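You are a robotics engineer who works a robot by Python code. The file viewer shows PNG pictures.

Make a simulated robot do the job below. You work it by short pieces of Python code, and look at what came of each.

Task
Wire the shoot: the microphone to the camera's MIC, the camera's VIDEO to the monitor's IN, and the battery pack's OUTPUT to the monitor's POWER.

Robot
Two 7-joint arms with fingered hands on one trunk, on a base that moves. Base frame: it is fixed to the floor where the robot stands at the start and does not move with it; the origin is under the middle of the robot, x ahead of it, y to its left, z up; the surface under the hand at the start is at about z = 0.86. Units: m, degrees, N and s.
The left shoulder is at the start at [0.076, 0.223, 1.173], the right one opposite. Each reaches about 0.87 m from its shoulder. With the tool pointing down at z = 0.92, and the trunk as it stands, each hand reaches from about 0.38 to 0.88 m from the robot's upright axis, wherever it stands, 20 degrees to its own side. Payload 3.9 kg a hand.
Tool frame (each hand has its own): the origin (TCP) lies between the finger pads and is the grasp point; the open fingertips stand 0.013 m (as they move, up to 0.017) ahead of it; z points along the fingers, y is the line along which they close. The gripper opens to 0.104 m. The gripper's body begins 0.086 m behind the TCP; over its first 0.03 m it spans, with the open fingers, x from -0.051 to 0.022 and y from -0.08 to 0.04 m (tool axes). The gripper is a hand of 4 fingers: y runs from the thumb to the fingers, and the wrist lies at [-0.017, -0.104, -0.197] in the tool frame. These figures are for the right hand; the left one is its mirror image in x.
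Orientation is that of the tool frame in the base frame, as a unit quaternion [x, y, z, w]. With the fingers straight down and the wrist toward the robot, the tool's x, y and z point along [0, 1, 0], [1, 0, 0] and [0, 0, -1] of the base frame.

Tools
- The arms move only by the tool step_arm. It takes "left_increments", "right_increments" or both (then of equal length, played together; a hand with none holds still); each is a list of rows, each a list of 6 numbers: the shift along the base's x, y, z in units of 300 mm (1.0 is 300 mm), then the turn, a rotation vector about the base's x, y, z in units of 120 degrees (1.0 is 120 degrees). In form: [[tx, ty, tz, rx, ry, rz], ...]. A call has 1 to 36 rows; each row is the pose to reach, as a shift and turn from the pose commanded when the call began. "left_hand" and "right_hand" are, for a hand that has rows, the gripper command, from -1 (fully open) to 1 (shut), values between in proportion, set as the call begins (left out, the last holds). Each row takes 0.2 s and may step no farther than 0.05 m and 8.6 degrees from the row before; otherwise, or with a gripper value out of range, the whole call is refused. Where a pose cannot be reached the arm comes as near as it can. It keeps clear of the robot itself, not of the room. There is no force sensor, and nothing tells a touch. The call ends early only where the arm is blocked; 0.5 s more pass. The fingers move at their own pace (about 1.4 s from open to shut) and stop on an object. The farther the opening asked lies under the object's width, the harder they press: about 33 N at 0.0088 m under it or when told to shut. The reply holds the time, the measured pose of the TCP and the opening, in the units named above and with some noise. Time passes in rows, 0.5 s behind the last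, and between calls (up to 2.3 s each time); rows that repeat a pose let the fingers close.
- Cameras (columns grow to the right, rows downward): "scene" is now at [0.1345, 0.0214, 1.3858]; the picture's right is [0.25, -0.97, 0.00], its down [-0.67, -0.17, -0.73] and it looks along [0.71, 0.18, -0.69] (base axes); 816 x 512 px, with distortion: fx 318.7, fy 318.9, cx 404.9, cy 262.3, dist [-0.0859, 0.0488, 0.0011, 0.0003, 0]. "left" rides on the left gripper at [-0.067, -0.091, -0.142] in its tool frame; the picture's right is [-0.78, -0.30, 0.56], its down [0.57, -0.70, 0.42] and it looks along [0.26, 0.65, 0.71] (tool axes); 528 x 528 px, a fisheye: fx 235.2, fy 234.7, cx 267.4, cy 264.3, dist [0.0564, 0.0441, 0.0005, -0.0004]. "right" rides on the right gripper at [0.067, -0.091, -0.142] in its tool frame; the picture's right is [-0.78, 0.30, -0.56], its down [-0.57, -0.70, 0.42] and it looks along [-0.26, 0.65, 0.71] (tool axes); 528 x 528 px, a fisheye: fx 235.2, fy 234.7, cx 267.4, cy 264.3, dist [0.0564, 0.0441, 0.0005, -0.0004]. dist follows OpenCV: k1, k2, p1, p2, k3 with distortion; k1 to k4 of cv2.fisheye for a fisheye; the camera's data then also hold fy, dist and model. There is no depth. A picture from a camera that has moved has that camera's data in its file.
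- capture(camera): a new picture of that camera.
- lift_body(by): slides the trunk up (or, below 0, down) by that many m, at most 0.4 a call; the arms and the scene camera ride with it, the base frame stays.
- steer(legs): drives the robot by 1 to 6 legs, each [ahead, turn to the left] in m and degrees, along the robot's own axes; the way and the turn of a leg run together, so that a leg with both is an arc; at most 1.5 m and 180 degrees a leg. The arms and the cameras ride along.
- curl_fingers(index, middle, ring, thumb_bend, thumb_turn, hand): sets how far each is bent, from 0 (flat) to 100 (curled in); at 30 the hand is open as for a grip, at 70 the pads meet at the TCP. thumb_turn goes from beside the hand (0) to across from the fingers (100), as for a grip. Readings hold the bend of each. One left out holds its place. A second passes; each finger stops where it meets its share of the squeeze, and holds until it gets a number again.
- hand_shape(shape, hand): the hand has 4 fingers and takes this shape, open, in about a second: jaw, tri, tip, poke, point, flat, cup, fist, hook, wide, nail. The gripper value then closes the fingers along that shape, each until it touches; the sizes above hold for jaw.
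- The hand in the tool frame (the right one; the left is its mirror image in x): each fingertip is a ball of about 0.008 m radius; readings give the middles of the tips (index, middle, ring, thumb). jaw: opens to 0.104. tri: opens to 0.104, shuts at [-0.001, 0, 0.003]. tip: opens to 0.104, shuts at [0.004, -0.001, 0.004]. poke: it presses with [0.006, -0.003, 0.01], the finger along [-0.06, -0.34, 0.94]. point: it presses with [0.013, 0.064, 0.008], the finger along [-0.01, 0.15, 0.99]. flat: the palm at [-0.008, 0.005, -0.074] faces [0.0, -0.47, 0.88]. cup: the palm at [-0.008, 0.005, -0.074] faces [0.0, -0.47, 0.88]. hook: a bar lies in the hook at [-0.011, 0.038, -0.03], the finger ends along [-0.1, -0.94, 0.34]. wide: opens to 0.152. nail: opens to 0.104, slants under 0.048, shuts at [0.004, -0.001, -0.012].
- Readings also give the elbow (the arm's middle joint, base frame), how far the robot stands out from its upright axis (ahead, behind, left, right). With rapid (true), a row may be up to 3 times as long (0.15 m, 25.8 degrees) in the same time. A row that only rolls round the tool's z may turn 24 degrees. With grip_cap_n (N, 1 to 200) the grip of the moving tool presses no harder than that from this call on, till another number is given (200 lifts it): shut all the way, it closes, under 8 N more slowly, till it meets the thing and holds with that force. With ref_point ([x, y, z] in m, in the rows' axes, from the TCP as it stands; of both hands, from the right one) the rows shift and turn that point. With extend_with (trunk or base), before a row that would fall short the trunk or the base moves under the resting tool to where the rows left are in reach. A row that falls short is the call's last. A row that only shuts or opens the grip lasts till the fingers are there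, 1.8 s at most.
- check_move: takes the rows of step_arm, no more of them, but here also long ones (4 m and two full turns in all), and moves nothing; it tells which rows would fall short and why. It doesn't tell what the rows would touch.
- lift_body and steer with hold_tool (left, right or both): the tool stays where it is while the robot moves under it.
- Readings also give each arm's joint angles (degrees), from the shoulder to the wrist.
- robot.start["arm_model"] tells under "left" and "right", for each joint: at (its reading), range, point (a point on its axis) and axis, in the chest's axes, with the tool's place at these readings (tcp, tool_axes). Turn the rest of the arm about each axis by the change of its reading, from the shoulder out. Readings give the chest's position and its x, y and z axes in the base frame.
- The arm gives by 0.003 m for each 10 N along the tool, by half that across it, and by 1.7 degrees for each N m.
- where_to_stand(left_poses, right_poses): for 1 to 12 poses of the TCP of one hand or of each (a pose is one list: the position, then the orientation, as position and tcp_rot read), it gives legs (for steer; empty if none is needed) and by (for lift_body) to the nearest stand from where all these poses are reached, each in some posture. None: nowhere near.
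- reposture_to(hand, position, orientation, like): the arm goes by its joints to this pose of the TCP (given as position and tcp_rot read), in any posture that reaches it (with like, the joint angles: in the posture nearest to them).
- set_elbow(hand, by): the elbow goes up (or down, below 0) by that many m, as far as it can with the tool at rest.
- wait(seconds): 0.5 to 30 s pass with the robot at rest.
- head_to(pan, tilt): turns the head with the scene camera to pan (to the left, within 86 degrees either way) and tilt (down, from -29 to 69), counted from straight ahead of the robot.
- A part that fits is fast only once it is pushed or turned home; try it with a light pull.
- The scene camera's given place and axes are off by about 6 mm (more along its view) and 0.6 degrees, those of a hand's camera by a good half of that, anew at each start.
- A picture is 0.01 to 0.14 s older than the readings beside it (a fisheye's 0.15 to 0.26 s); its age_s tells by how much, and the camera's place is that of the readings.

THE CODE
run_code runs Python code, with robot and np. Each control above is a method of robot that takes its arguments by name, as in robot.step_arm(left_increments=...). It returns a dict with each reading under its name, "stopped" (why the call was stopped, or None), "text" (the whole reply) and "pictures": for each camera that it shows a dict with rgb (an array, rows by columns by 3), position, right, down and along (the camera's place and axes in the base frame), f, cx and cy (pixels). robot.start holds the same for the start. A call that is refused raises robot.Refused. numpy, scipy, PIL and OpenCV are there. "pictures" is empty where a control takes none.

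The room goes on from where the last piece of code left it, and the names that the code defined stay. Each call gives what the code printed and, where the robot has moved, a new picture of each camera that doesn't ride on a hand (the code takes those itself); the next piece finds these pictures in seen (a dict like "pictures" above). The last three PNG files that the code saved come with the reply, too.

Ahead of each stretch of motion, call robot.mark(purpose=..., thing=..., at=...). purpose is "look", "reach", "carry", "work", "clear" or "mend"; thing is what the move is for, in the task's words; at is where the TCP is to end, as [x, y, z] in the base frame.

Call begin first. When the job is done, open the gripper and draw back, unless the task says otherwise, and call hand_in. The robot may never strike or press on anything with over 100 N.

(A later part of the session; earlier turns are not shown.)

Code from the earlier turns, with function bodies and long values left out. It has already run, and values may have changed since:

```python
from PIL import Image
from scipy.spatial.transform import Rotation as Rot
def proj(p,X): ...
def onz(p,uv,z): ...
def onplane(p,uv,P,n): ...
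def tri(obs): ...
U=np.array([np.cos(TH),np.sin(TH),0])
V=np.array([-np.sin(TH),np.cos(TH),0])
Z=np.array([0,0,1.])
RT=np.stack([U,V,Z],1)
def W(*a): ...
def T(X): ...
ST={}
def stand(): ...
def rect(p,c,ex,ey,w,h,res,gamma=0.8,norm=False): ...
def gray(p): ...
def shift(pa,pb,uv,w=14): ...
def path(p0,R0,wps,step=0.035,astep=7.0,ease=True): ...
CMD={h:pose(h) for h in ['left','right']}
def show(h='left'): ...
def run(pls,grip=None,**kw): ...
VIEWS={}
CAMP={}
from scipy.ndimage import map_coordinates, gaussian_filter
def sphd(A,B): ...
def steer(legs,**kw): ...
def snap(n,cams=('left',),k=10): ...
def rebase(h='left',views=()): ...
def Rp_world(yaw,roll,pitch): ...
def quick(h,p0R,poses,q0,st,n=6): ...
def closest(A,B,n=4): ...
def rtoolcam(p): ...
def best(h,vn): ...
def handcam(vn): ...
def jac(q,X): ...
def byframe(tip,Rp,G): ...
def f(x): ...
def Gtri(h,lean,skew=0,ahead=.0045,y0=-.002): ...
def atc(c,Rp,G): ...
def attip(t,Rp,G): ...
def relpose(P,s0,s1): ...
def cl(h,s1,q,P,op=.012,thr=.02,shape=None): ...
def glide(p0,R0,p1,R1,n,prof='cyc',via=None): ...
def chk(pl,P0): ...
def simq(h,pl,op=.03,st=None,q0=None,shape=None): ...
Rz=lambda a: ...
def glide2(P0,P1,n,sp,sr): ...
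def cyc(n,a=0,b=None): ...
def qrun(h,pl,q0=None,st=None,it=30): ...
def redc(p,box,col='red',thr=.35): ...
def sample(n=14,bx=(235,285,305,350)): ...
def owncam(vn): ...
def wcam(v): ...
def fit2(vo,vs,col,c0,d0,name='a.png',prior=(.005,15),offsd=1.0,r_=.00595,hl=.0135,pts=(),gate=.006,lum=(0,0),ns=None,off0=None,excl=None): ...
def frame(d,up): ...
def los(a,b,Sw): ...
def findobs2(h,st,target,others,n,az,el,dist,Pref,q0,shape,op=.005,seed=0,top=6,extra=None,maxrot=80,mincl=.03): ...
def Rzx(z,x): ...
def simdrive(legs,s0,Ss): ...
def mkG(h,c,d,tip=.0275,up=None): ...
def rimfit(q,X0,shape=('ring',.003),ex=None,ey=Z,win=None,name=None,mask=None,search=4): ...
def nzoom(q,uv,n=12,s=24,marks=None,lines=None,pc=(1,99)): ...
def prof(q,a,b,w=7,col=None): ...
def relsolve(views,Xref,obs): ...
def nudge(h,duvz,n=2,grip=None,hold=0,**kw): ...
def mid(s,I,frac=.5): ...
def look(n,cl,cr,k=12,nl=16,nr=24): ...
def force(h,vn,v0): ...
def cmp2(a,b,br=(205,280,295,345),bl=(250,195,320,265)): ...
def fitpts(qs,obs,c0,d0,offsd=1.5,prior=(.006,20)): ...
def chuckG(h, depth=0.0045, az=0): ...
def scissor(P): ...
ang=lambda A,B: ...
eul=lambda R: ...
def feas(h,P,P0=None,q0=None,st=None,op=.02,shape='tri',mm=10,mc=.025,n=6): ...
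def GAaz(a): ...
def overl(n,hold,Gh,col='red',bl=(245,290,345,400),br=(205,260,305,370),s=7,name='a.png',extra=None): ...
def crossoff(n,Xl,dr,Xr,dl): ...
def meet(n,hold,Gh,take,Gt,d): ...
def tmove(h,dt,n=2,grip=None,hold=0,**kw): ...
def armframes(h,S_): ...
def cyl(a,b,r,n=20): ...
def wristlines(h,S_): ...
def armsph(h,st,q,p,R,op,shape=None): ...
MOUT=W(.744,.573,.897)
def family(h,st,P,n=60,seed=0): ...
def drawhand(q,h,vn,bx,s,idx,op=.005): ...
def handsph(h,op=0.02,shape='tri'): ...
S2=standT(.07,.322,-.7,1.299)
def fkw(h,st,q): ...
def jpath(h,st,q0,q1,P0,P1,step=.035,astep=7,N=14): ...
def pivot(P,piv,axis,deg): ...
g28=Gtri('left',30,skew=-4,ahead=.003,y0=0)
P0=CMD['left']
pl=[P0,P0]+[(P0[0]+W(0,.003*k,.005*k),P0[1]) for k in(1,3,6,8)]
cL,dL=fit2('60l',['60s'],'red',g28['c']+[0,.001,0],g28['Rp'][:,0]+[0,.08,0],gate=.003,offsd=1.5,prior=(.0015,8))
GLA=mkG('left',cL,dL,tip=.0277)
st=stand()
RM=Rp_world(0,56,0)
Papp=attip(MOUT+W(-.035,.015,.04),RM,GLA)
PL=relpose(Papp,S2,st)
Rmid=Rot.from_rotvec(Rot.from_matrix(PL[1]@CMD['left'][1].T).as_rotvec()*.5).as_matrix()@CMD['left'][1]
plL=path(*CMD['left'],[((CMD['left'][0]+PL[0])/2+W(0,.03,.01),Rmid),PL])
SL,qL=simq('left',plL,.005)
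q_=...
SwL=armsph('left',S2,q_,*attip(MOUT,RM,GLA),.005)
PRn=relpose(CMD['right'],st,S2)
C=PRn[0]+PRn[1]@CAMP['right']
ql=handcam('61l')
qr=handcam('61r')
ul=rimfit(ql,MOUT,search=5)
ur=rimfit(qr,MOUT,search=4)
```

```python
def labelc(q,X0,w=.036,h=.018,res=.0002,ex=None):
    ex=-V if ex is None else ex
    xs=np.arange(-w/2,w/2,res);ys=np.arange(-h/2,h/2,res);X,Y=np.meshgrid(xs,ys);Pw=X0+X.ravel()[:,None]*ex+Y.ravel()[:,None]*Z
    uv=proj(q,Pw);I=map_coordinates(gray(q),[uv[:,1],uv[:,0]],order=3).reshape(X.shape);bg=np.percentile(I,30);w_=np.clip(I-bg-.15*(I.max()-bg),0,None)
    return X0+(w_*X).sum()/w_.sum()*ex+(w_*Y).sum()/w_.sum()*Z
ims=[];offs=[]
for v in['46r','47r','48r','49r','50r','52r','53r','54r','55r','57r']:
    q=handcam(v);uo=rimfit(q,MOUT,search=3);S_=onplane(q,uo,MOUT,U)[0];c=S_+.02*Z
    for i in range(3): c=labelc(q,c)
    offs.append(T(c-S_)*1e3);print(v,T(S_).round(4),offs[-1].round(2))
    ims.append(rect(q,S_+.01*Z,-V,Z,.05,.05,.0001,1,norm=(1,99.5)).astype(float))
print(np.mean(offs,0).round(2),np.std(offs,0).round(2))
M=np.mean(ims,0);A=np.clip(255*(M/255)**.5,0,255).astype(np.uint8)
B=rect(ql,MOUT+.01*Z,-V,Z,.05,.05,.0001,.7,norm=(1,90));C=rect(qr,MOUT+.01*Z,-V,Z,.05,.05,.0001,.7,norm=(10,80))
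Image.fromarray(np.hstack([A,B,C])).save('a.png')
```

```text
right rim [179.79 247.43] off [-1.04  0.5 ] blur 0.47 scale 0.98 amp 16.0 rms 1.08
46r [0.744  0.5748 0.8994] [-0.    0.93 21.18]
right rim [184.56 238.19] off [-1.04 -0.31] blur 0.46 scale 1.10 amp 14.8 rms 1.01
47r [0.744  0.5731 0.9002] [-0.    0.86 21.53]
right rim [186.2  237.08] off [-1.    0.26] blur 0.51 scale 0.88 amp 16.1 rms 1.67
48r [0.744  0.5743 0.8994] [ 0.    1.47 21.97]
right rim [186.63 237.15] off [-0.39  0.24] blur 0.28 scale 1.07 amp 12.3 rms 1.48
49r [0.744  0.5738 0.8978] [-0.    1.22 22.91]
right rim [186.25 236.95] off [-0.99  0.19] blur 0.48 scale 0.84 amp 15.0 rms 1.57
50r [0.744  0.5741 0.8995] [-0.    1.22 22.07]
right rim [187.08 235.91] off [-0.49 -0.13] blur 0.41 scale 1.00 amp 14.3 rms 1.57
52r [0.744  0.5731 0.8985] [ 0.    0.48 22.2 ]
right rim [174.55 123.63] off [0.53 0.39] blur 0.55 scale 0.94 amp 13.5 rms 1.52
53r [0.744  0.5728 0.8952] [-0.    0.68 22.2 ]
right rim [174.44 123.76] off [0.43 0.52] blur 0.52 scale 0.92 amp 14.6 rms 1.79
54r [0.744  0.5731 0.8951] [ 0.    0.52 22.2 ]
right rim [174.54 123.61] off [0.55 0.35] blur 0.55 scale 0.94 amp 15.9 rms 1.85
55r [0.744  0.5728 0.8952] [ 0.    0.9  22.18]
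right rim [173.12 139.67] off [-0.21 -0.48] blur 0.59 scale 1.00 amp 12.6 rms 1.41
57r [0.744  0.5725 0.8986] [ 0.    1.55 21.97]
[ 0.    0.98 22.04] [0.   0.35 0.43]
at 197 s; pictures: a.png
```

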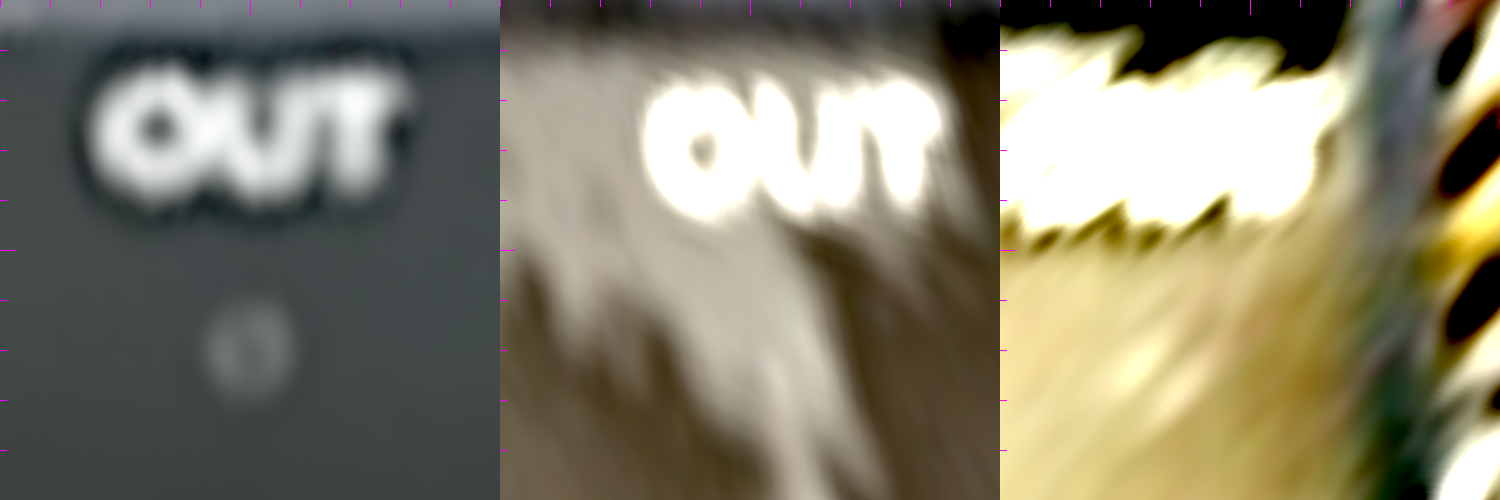

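```python
LOFF=W(0,.00098,.0220)
def labpx(q,X0,w=.036,h=.018):
    c=X0
    for i in range(4): c=labelc(q,c,w,h)
    return proj(q,c)[0]
ll=labpx(ql,MOUT+LOFF-.005*V);lr=labpx(qr,MOUT+LOFF+.008*V);print(ll,lr)
cL,dL=fit2('61l',['61r'],'red',GLA['c'],GLA['Rp'][:,0],gate=.002,offsd=3,prior=(.0004,4),off0=proj(qr,best('left','61l')[0]+best('left','61l')[1]@(GLA['c']+.0135*GLA['Rp'][:,0]))[0]-[257.9,138.6],pts=[(1,.0272,(249.8,140.3)),(0,.0275,(307.6,294.9))])
t,R=best('left','61l');Xf=t+R@(cL+.0135*dL);fl=proj(owncam('61l'),cL+.0135*dL)[0]
X,e=relsolve([ql,qr],Xf,[(fl,ll),((257.9,138.6),lr)]);print(T(X-LOFF).round(4),e,'raw',T(tri([(ql,ll),(qr,lr)])[0]-LOFF).round(4))
print('rim in right pred',proj(qr,X-LOFF)[0]-(proj(qr,Xf)[0]-[257.9,138.6]),ur)
```

```text
[334.21404649 294.58449369] [223.02090936 130.18938599]
c [-0.0018  0.0027  0.0088] d [-0.824  0.168  0.541] off [-2.4 -4. ] | world c [0.6797 0.5878 0.9371] d [ 0.999  0.033 -0.001]
[0.7418 0.5697 0.8978] [[-0.8, 0.2], [-0.4, 0.3]] raw [0.7389 0.5724 0.904 ]
rim in right pred [223.04093336 119.15225593] [223.51335543 118.79948789]
at 197 s; pictures: a.png
```

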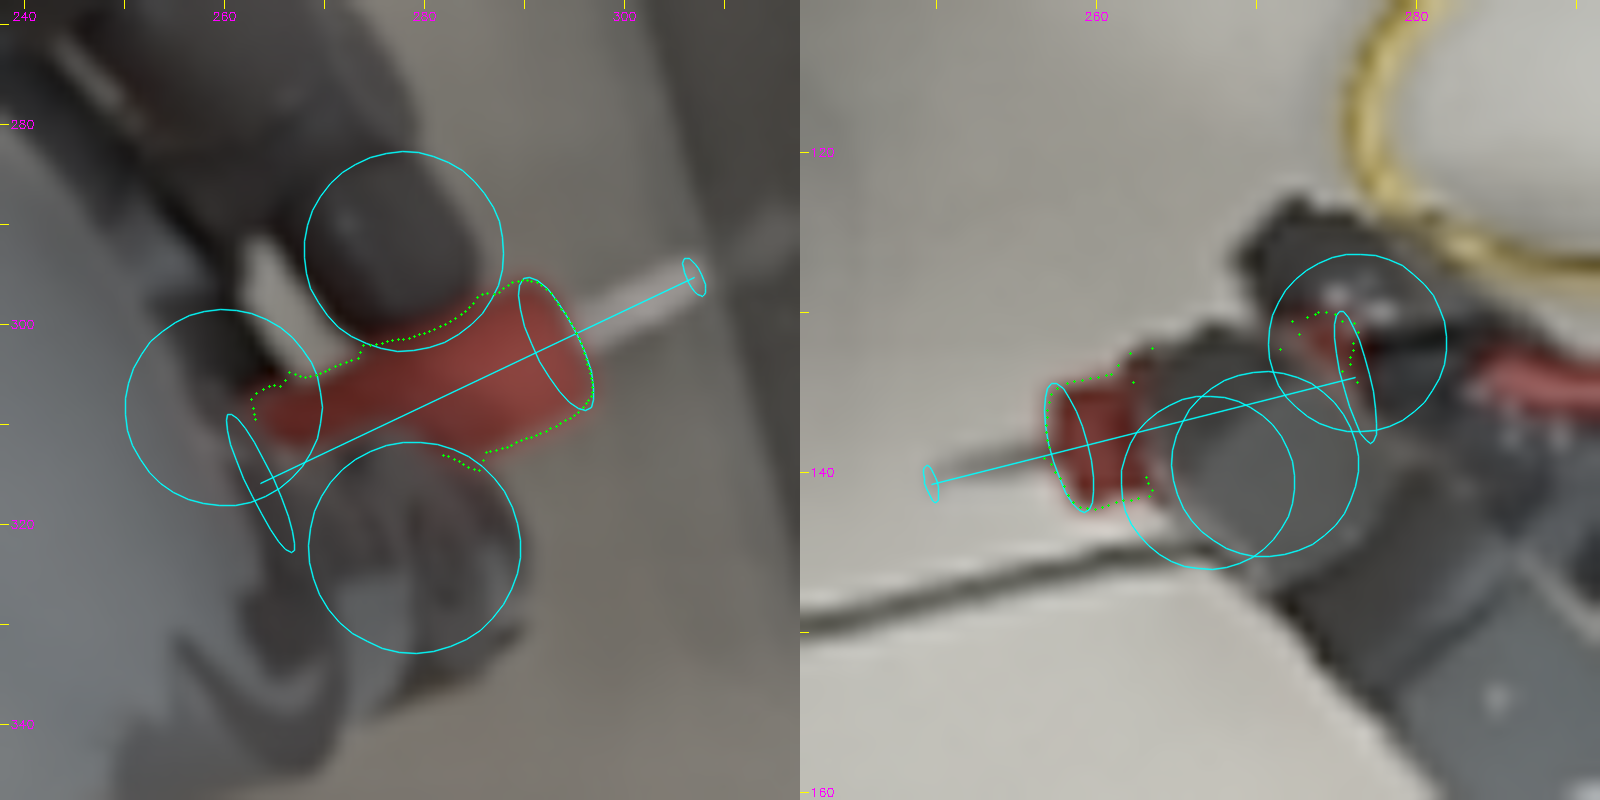

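```python
def edgefit(q,A,B,z,w=3,n=25):
    uv=proj(q,np.linspace(A,B,n));d=np.gradient(uv,axis=0);d/=np.linalg.norm(d,axis=1)[:,None];nr=np.c_[-d[:,1],d[:,0]];s=np.arange(-w,w+.01,.1);g_=gaussian_filter(gray(q),.7);out=[]
    for a,b in zip(uv,nr):
        P=a+s[:,None]*b;I=map_coordinates(g_,[P[:,1],P[:,0]],order=3);out.append(P[np.abs(np.gradient(I)).argmax()])
    X=T(onz(q,np.array(out),z));return X
for v in('61l','53r','57r'):
    X_=edgefit(handcam(v),W(.744,.52,.861),W(.744,.625,.861),.861,w=5);k=np.polyfit(X_[:,1],X_[:,0],1);print(v,'yaw %.2f'%-np.degrees(k[0]),'u',np.polyval(k,.57).round(4),np.std(X_[:,0]-np.polyval(k,X_[:,1])).round(5))
GLA=mkG('left',cL,dL,tip=.0277);Xs=X-LOFF+(CMD['left'][0]-t)
P=attip(Xs-.010*U,RM,GLA);pl=path(*CMD['left'],[(P[0]+W(-.006,.002,.012),P[1]),P],step=.014);simq('left',pl,.005)
r=run({'left':pl})
snap('62',('right','left'),16)
ql=handcam('62l');qr=handcam('62r')
Image.fromarray(np.hstack([nzoom(ql,(312,296),32,12,pc=(1,97)),nzoom(qr,(232,122),24,16,pc=(1,97))])).save('a.png')
```

```text
61l yaw 0.11 u 0.7431 0.00031
53r yaw -0.08 u 0.7428 0.00012
57r yaw -0.07 u 0.7455 0.00013
left 6 rows err 0.0000 margin 7 q [ 31.  67. -62. 100.  41. -35. 164.] elbow [0.27 0.79 1.2 ] {'table': (0.016, 5, 12)}
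left t 198.6 uvz [0.6972 0.5743 0.9015] err mm [-0.1  0.7 -1.6] rot err [ 0.05  0.19 -0.13] open 0.0069 q [23.2, 62.0, -50.6, 99.8, 41.4, -40.3, 156.4] elbow [0.26 0.78 1.17] chest z 1.3023
["left joints allow a turn about the tool's z of: [150.0, -120.0]"]
at 199 s; pictures: scene, a.png
```

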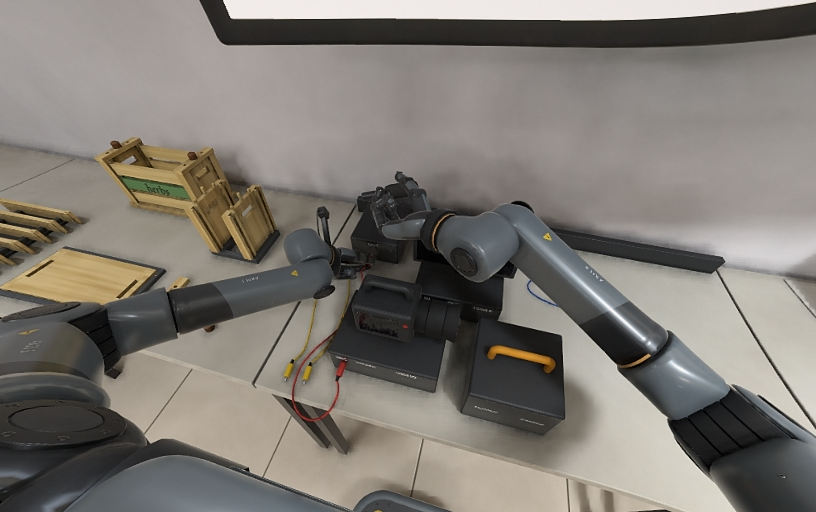

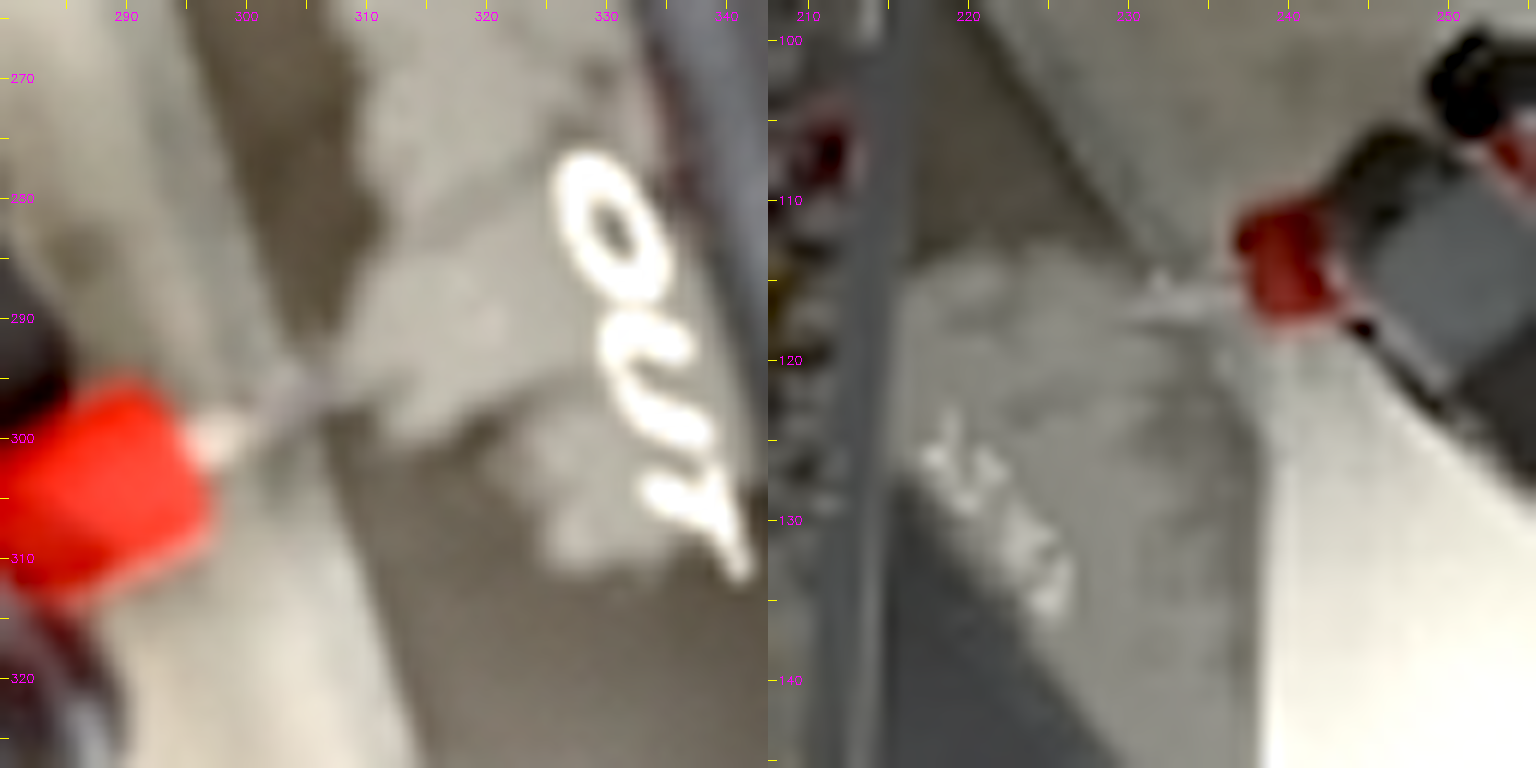

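```python
for uv,w in[((237,156),7),((238,125),6),((222,130),8),((300,186),12)]: print(uv,shift(VIEWS['61r'],VIEWS['62r'],uv,w).round(2))
def meas_out(n,lr0):
    ql=handcam(n+'l');qr=handcam(n+'r');t,R=best('left',n+'l')
    ll=labpx(ql,Xs+LOFF);lr=labpx(qr,onplane(qr,lr0,Xs,U)[0])
    Xf=t+R@(GLA['c']+.0135*GLA['Rp'][:,0]);return ql,qr,t,R,ll,lr,Xf
ql,qr,t,R,ll,lr2,Xf=meas_out('62',lr);print(ll,lr2,lr)
o0=proj(qr,Xf)[0]-[238.2,114.9];print(o0)
c_,d_=fit2('62l',['62r'],'red',GLA['c'],GLA['Rp'][:,0],gate=.002,offsd=3,prior=(.0004,3),off0=o0)
```

```text
(237, 156) [-0.57 -0.13]
(238, 125) [-0.34  0.86]
(222, 130) [-0.91 -0.41]
(300, 186) [-0.17 -0.11]
[333.06970273 291.9644424 ] [222.58054688 130.51573118] [223.02090936 130.18938599]
[-2.24141439 -4.63466011]
c [-0.0018  0.0026  0.0088] d [-0.822  0.16   0.547] off [-2.3 -4.4] | world c [0.7047 0.5701 0.8968] d [ 1.    -0.011  0.001]
at 199 s; pictures: a.png
```

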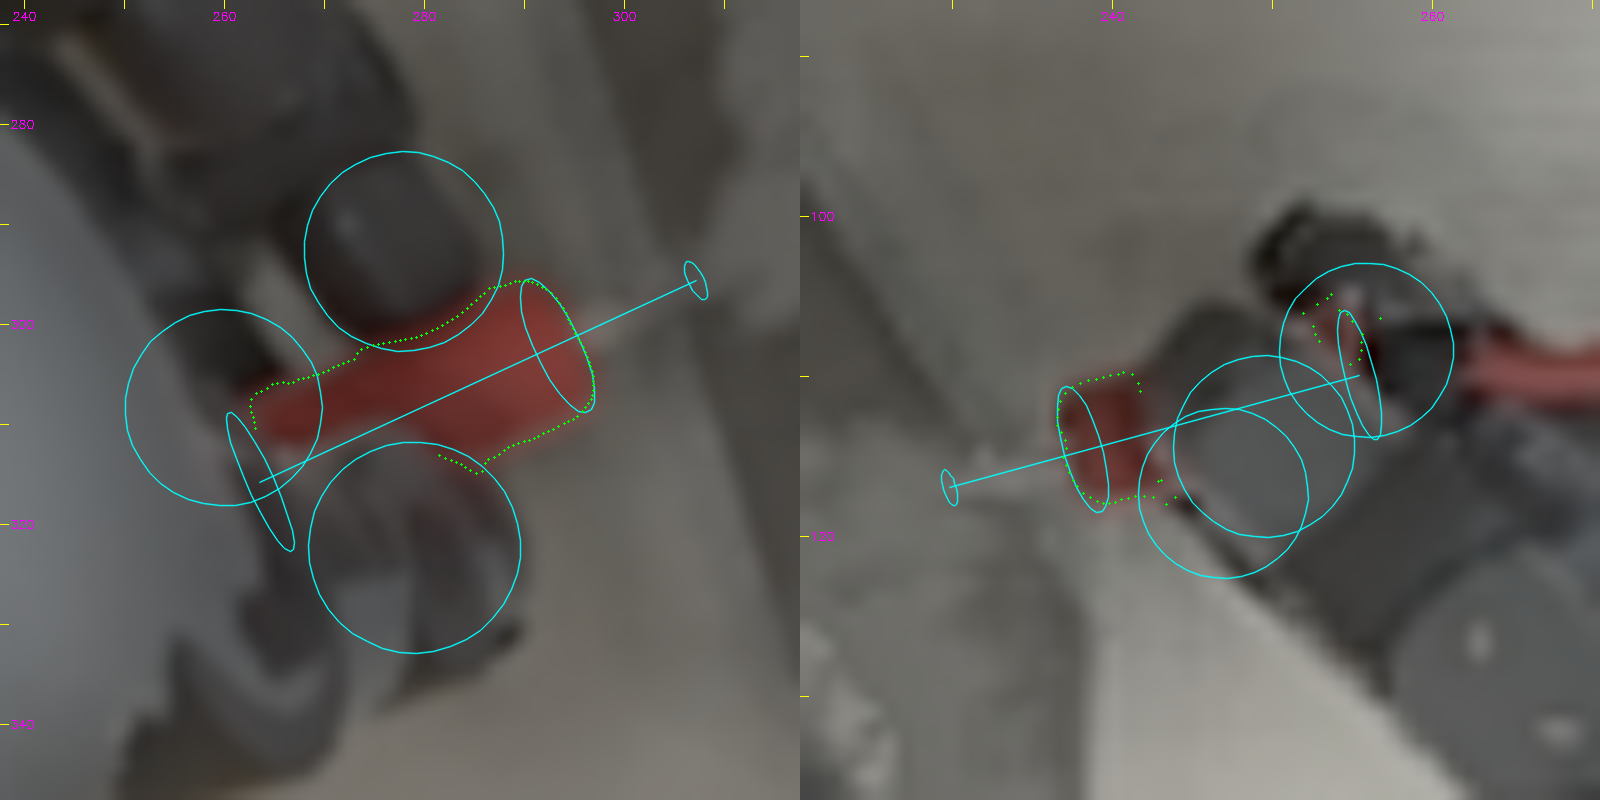

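```python
fl=proj(owncam('62l'),c_+.0135*d_)[0];fr=proj(qr,t+R@(c_+.0135*d_))[0]+[2.3,4.4];print(fl,fr)
sh=np.array([-.45,-.1])
for f_ in(fr,fr+[0,-.3]):
    X,e=relsolve([ql,qr],Xf,[(fl,ll),(f_,lr+sh)]);print('by label',(T(X-LOFF-Xf)*1e3).round(2),e)
    X2,e=relsolve([ql,qr],Xf,[(fl,proj(ql,X-LOFF)[0]-proj(ql,Xf)[0]+fl),(f_,ur+sh)]);print('by right rim',(T(X2-Xf)*1e3).round(2),e)
print('Jl',(jac(ql,Xf)@RT*1e-3).round(2).tolist(),'Jr',(jac(qr,Xf)@RT*1e-3).round(2).tolist())
sl=proj(ql,X-LOFF)[0]-proj(ql,Xf)[0]+fl;print('socket px left',sl)
A=nzoom(ql,sl,14,28,marks=[sl],pc=(15,92));Image.fromarray(A).save('a.png')
```

```text
[293.1940407  302.10948301] [238.21031924 114.64148622]
by label [25.74  0.37 -1.02] [[-0.6, 0.2], [-0.3, 0.2]]
by right rim [25.5   0.33 -1.27] [[-0.4, 0.1], [-0.2, 0.1]]
by label [25.67  0.51 -0.63] [[-0.5, 0.1], [-0.2, 0.2]]
by right rim [25.48  0.48 -0.83] [[-0.3, 0.1], [-0.1, 0.1]]
Jl [[1.05, -0.37, 0.51], [-0.5, -1.09, 0.25]] Jr [[-0.62, 0.27, -0.02], [0.18, 0.44, 0.48]]
socket px left [318.39292535 288.88983501]
at 199 s; pictures: a.png
```

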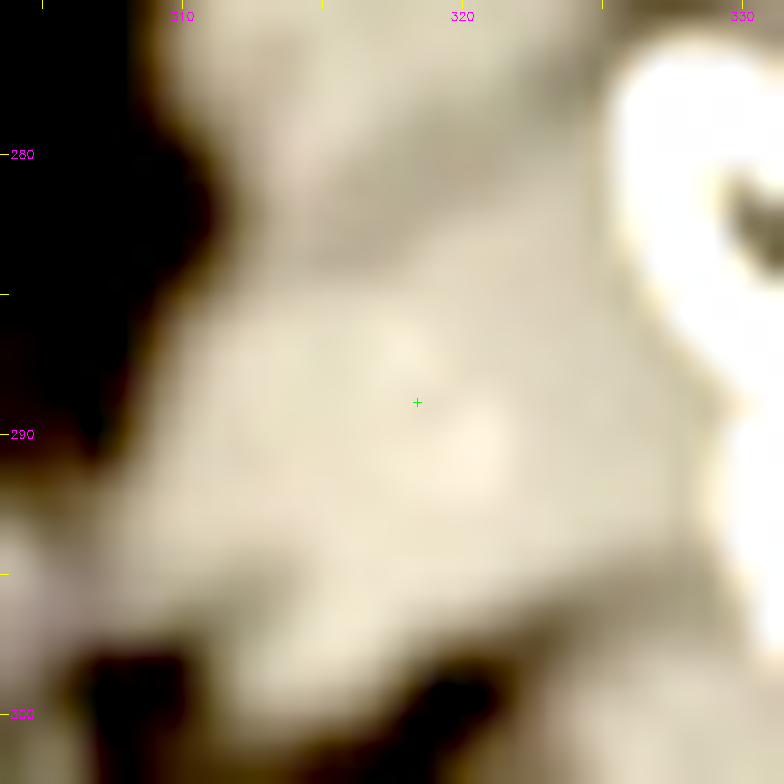

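```python
r=nudge('left',(9.3,.4,-.9),n=3)
snap('63',('right','left'),16)
for uv,w in[((237,156),7),((222,130),8),((300,186),12)]: print(uv,shift(VIEWS['61r'],VIEWS['63r'],uv,w).round(2))
ql,qr,t,R,ll,lr2,Xf=meas_out('63',lr);print(ll,lr2)
c_,d_=fit2('63l',['63r'],'red',GLA['c'],GLA['Rp'][:,0],gate=.002,offsd=3,prior=(.0004,3),off0=(-2.3,-4.4),name='b.png')
Image.fromarray(np.hstack([nzoom(ql,(308,296),24,16,pc=(5,92)),nzoom(qr,(228,120),16,24,pc=(1,97))])).save('a.png')
```

```text
left t 199.6 uvz [0.7077 0.5739 0.9016] err mm [ 1.  -0.1 -0.6] rot err [0.04 0.04 0.08] open 0.0072 q [24.6, 60.8, -50.9, 97.8, 42.6, -40.4, 155.1] elbow [0.27 0.77 1.17] chest z 1.3023
["left joints allow a turn about the tool's z of: [150.0, -110.0]"]
(237, 156) [-0.81 -0.22]
(222, 130) [-0.64 -0.61]
(300, 186) [-2.53 -0.02]
[324.10730505 298.77765657] [223.34754278 131.10264303]
c [-0.0001  0.0066  0.0155] d [-0.835  0.108  0.54 ] off [-4.9 -8.2] | world c [0.7167 0.5677 0.8892] d [ 0.998 -0.035  0.049]
at 200 s; pictures: scene, b.png, a.png
```

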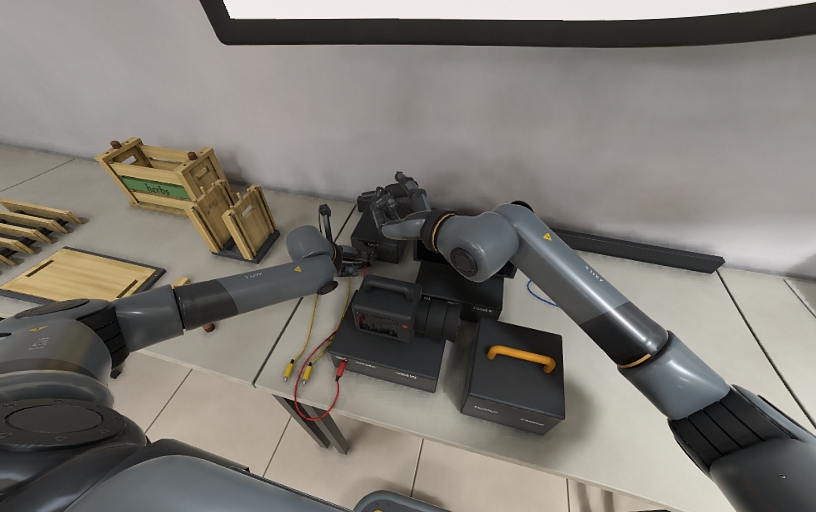

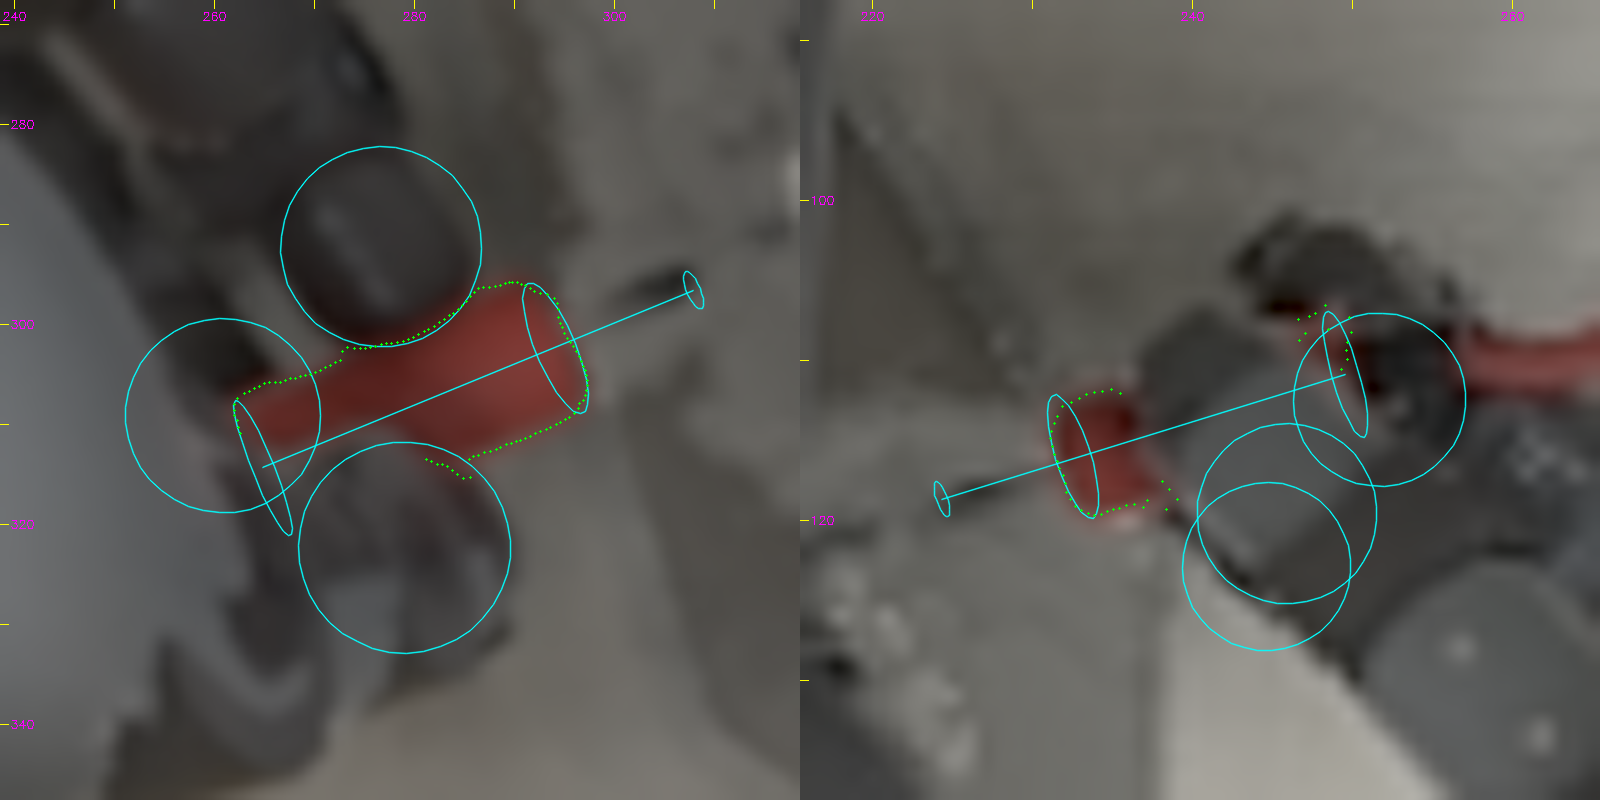

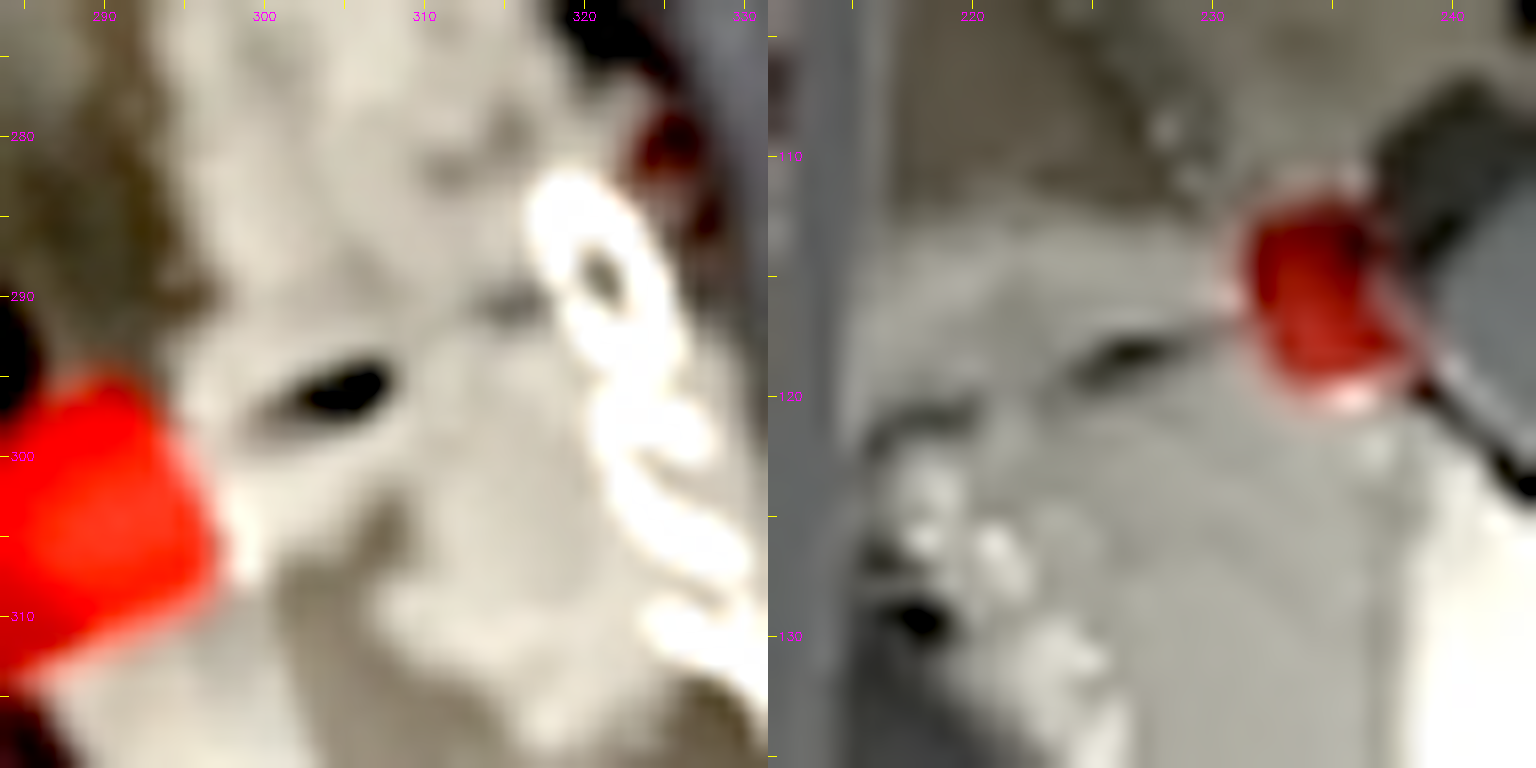

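```python
import inspect
from PIL import Image
snap('64',('left','right'),k=12)
A=nzoom(VIEWS['64l'],(305,298),n=26,s=16); B=nzoom(VIEWS['64r'],(226,120),n=18,s=23)
h=min(len(A),len(B)); Image.fromarray(np.hstack([A[:h],B[:h]])).save('a.png')
Image.fromarray(np.hstack([VIEWS['64l']['rgb'],VIEWS['64r']['rgb']]).astype(np.uint8)).save('b.png')
print(T(CMD['left'][0]), ST['left_opening'] if 'left_opening' in ST else list(ST.keys()))
```

```text
[0.70669394 0.57400516 0.90221596] 0.0072
at 200 s; pictures: a.png, b.png
```

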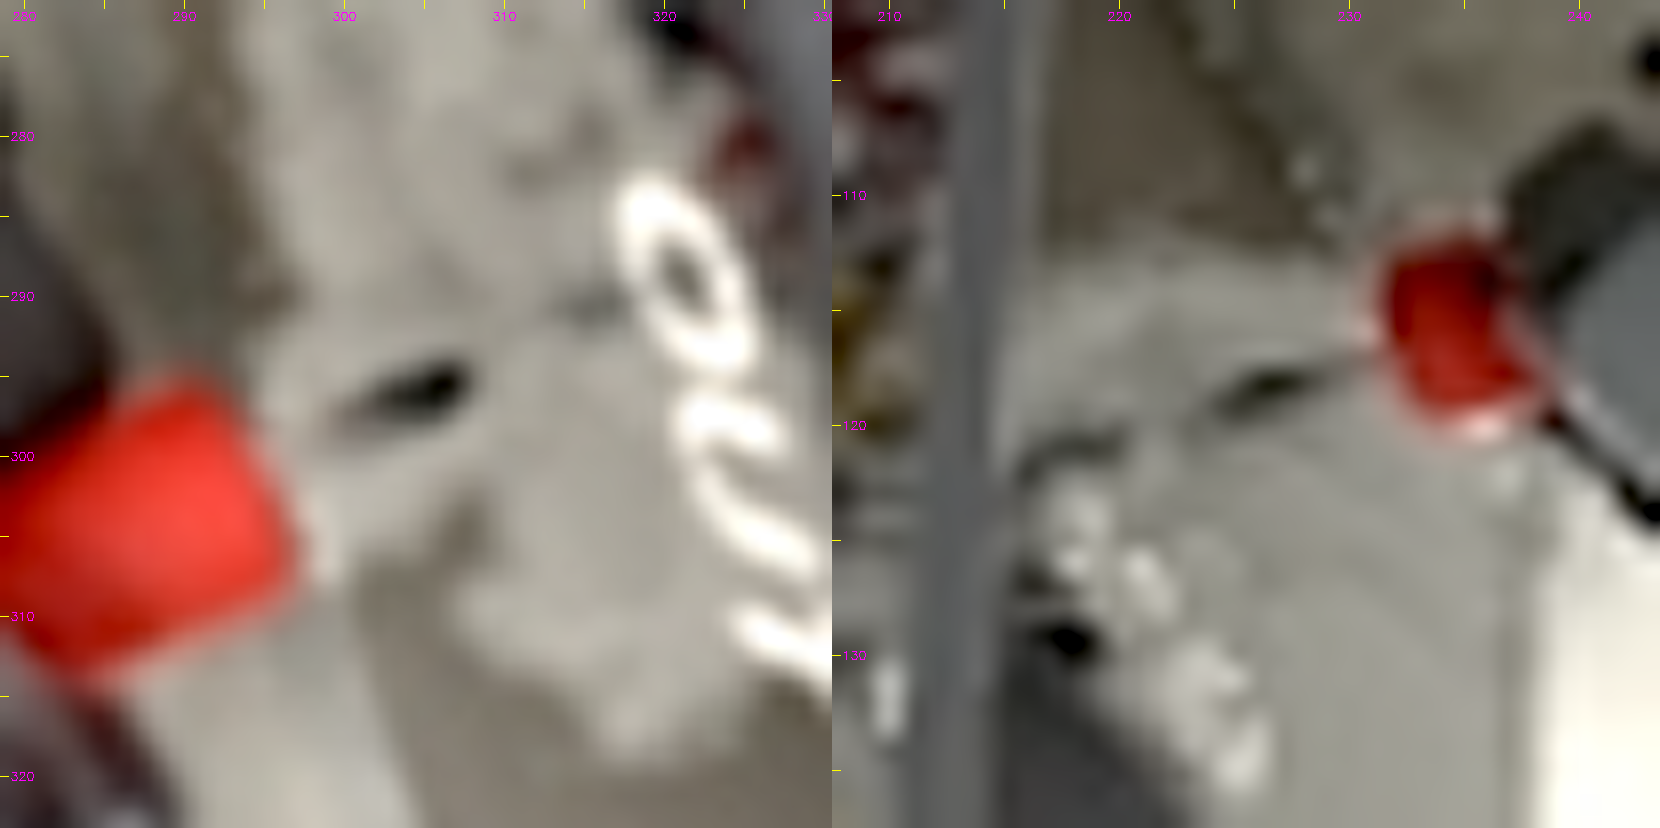

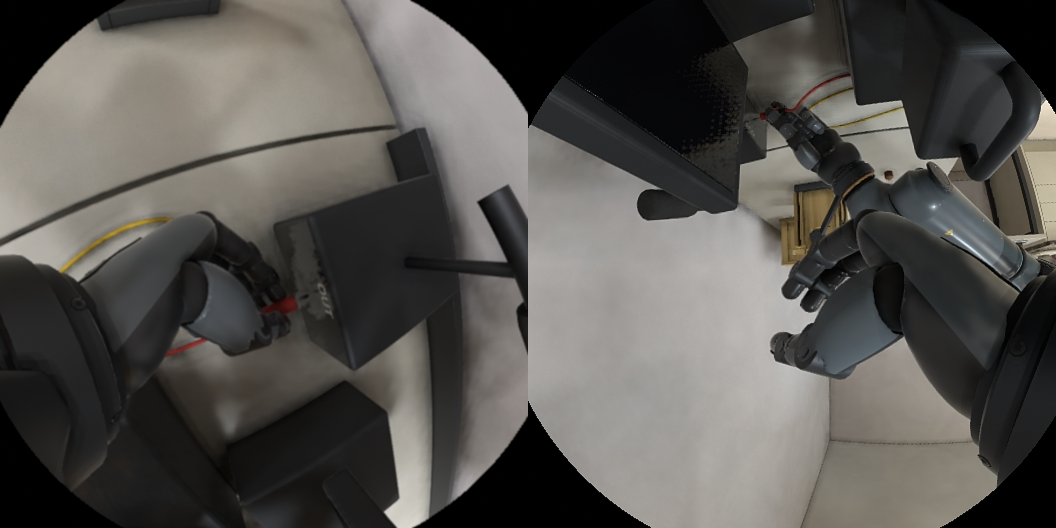

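```python
ql,qr=VIEWS['64l'],VIEWS['64r']
print([k for k in VIEWS][-16:])
lab=Xs+LOFF
ll2=labpx(ql,lab); print('label l',ll2)
fl=np.array([293.2,302.1]);fr=np.array([232.6,116.0])
sl=ll2+(proj(ql,Xs)[0]-proj(ql,Xs+LOFF)[0]); print('socket l',sl)
sr=np.array([222.8,118.5])
X,e=relsolve([ql,qr],Xf,[(fl,sl),(fr,sr)]);print(T(X-Xf)*1e3,e)
X,e=relsolve([ql,qr],Xf,[(np.array([307.5,295.]),sl),(np.array([224.3,119]),sr)]);print(T(X-Xf)*1e3,e)
ims=[]
for k in ['60','61','62','63']:
    try:
        q=VIEWS[k+'l']; l=labpx(q,lab); s=l+(proj(q,Xs)[0]-proj(q,Xs+LOFF)[0])
        print(k,l,s)
        ims.append(nzoom(q,s,n=20,s=10,marks=[s]))
    except Exception as e: print(k,e)
ims2=[]
for k in ['60','61','62','63']:
    try:
        q=VIEWS[k+'r']
        ims2.append(nzoom(q,(223,119),n=13,s=15))
    except Exception as e: print(k,e)
a=np.hstack(ims);b=np.hstack(ims2);w=min(a.shape[1],b.shape[1])
Image.fromarray(np.vstack([a[:,:w],b[:,:w]])).save('a.png')
```

```text
['58r', '58l', '58s', '59l', '59s', '60l', '60s', '61r', '61l', '61s', '62r', '62l', '63r', '63l', '64l', '64r']
label l [324.06560835 298.86347933]
socket l [310.67007335 294.42807089]
[16.59794468 -0.54099786 -0.1938149 ] [[-0.2, 0.0], [-0.1, 0.1]]
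[ 2.55556273 -0.96639373 -0.85143881] [[-0.5, 0.1], [-0.3, 0.1]]
60 [225.30473932 205.45750241] [228.9993687  214.95940713]
61 [334.20670076 294.5710516 ] [322.82428229 291.47245038]
62 [333.0699378  291.99278051] [319.14118356 288.24515154]
63 [324.0691871  298.86775119] [310.6736521  294.43234275]
60 '60r'
at 200 s; pictures: a.png
```

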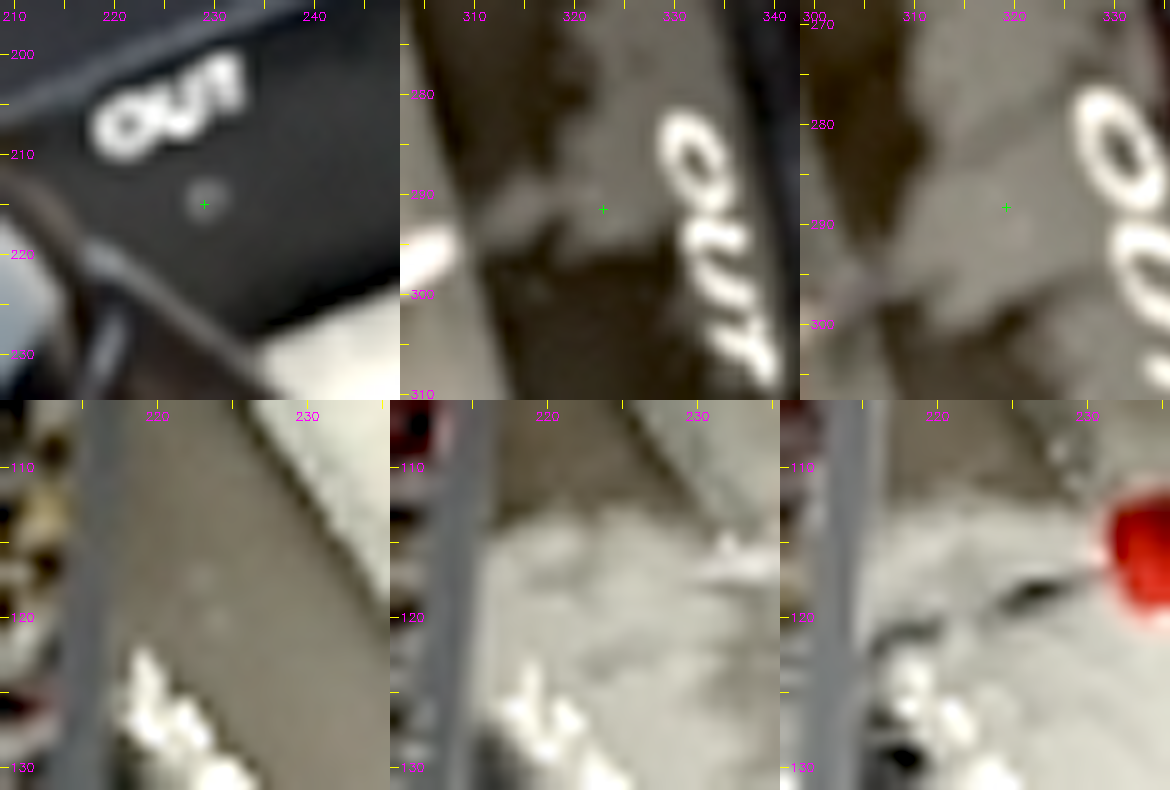

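```python
p,R=CMD['left']
robot.mark(purpose='work',thing='red plug into microphone OUT',at=list(p+W(np.array([.0165,-.0006,-.0003]))))
pl=[(p+W(np.array(d)*1e-3),R) for d in [(0.8,-.65,-.3),(2.2,-.65,-.3),(4,-.65,-.3),(6,-.65,-.3),(8,-.65,-.3)]]
run({'left':pl})
snap('65',('left','right'),k=10)
A=nzoom(VIEWS['65l'],(305,298),n=26,s=16); B=nzoom(VIEWS['65r'],(226,120),n=18,s=23)
h=min(len(A),len(B)); Image.fromarray(np.hstack([A[:h],B[:h]])).save('a.png')
force('left','65l',['63l','64l'])
print(labpx(VIEWS['65l'],lab))
```

```text
left t 200.8 uvz [0.7142 0.5729 0.9009] err mm [-0.5 -0.5 -1. ] rot err [0.02 0.14 0.03] open 0.0072 q [25.7, 59.9, -51.2, 96.2, 43.4, -40.5, 154.1] elbow [0.27 0.77 1.17] chest z 1.3023
["left joints allow a turn about the tool's z of: [140.0, -100.0]"]
reading [-0.0005 -0.0005 -0.001 ] cam [-0.001   0.     -0.0018] base [ 0.0008  0.0004 -0.0012] give mm [-1.5 -0.6 -0.2] F [-9. -5. -2.] tool z [ 0.54 -0.7  -0.47]
[317.44322443 305.44889046]
at 201 s; pictures: scene, a.png
```

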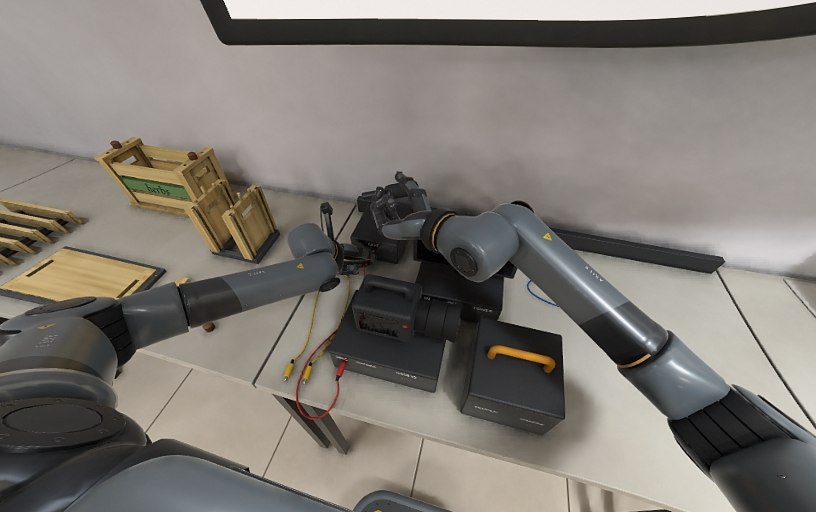

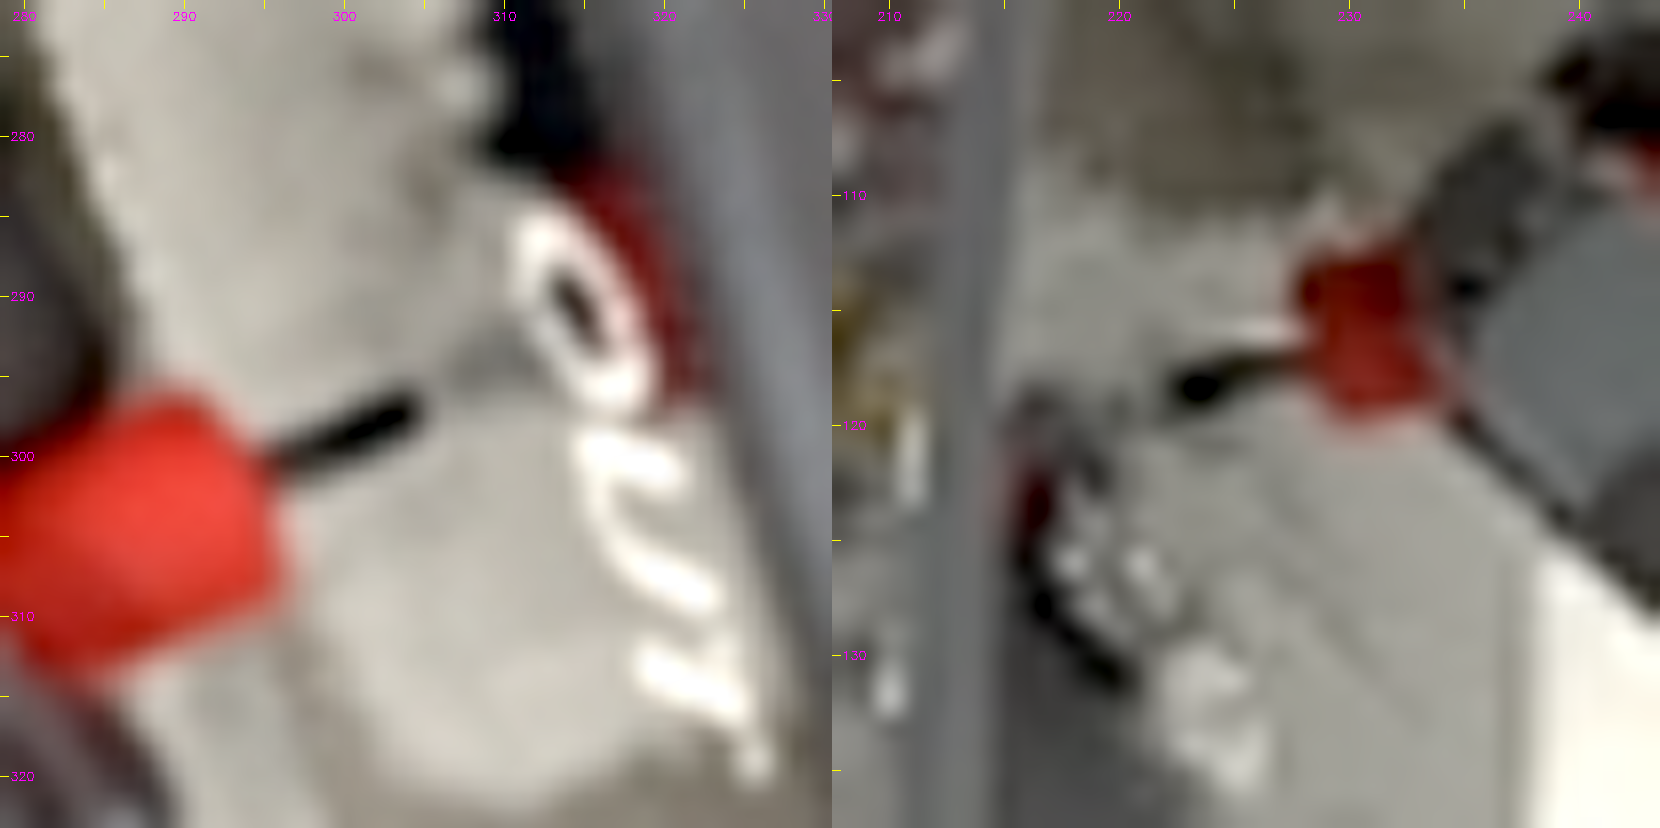

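```python
p,R=CMD['left']
pl=[(p+W(np.array(d)*1e-3),R) for d in [(2.2,0,0),(4.4,0,0),(6.6,0,0),(8.8,-.1,0),(11,-.3,-.1)]]
run({'left':pl},{'left':1.0},grip_cap_n=28)
snap('66',('left','right'),k=10)
A=nzoom(VIEWS['66l'],(300,300),n=26,s=16); B=nzoom(VIEWS['66r'],(226,120),n=18,s=23)
h=min(len(A),len(B)); Image.fromarray(np.hstack([A[:h],B[:h]])).save('a.png')
force('left','66l',['63l','64l'])
```

```text
left t 202.1 uvz [0.7196 0.5744 0.8991] err mm [-6.1  1.4 -2.7] rot err [0.2  0.35 0.13] open 0.006 q [27.1, 58.7, -51.5, 94.1, 44.9, -40.9, 152.6] elbow [0.27 0.76 1.17] chest z 1.3034
["left joints allow a turn about the tool's z of: [140.0, -90.0]"]
reading [-0.0061  0.0014 -0.0027] cam [-0.006   0.0016 -0.0015] base [ 0.0008  0.0004 -0.0012] give mm [-6.8  1.1 -0.9] F [-38.  -2. -13.] tool z [ 0.54 -0.69 -0.48]
at 202 s; pictures: scene, a.png
```

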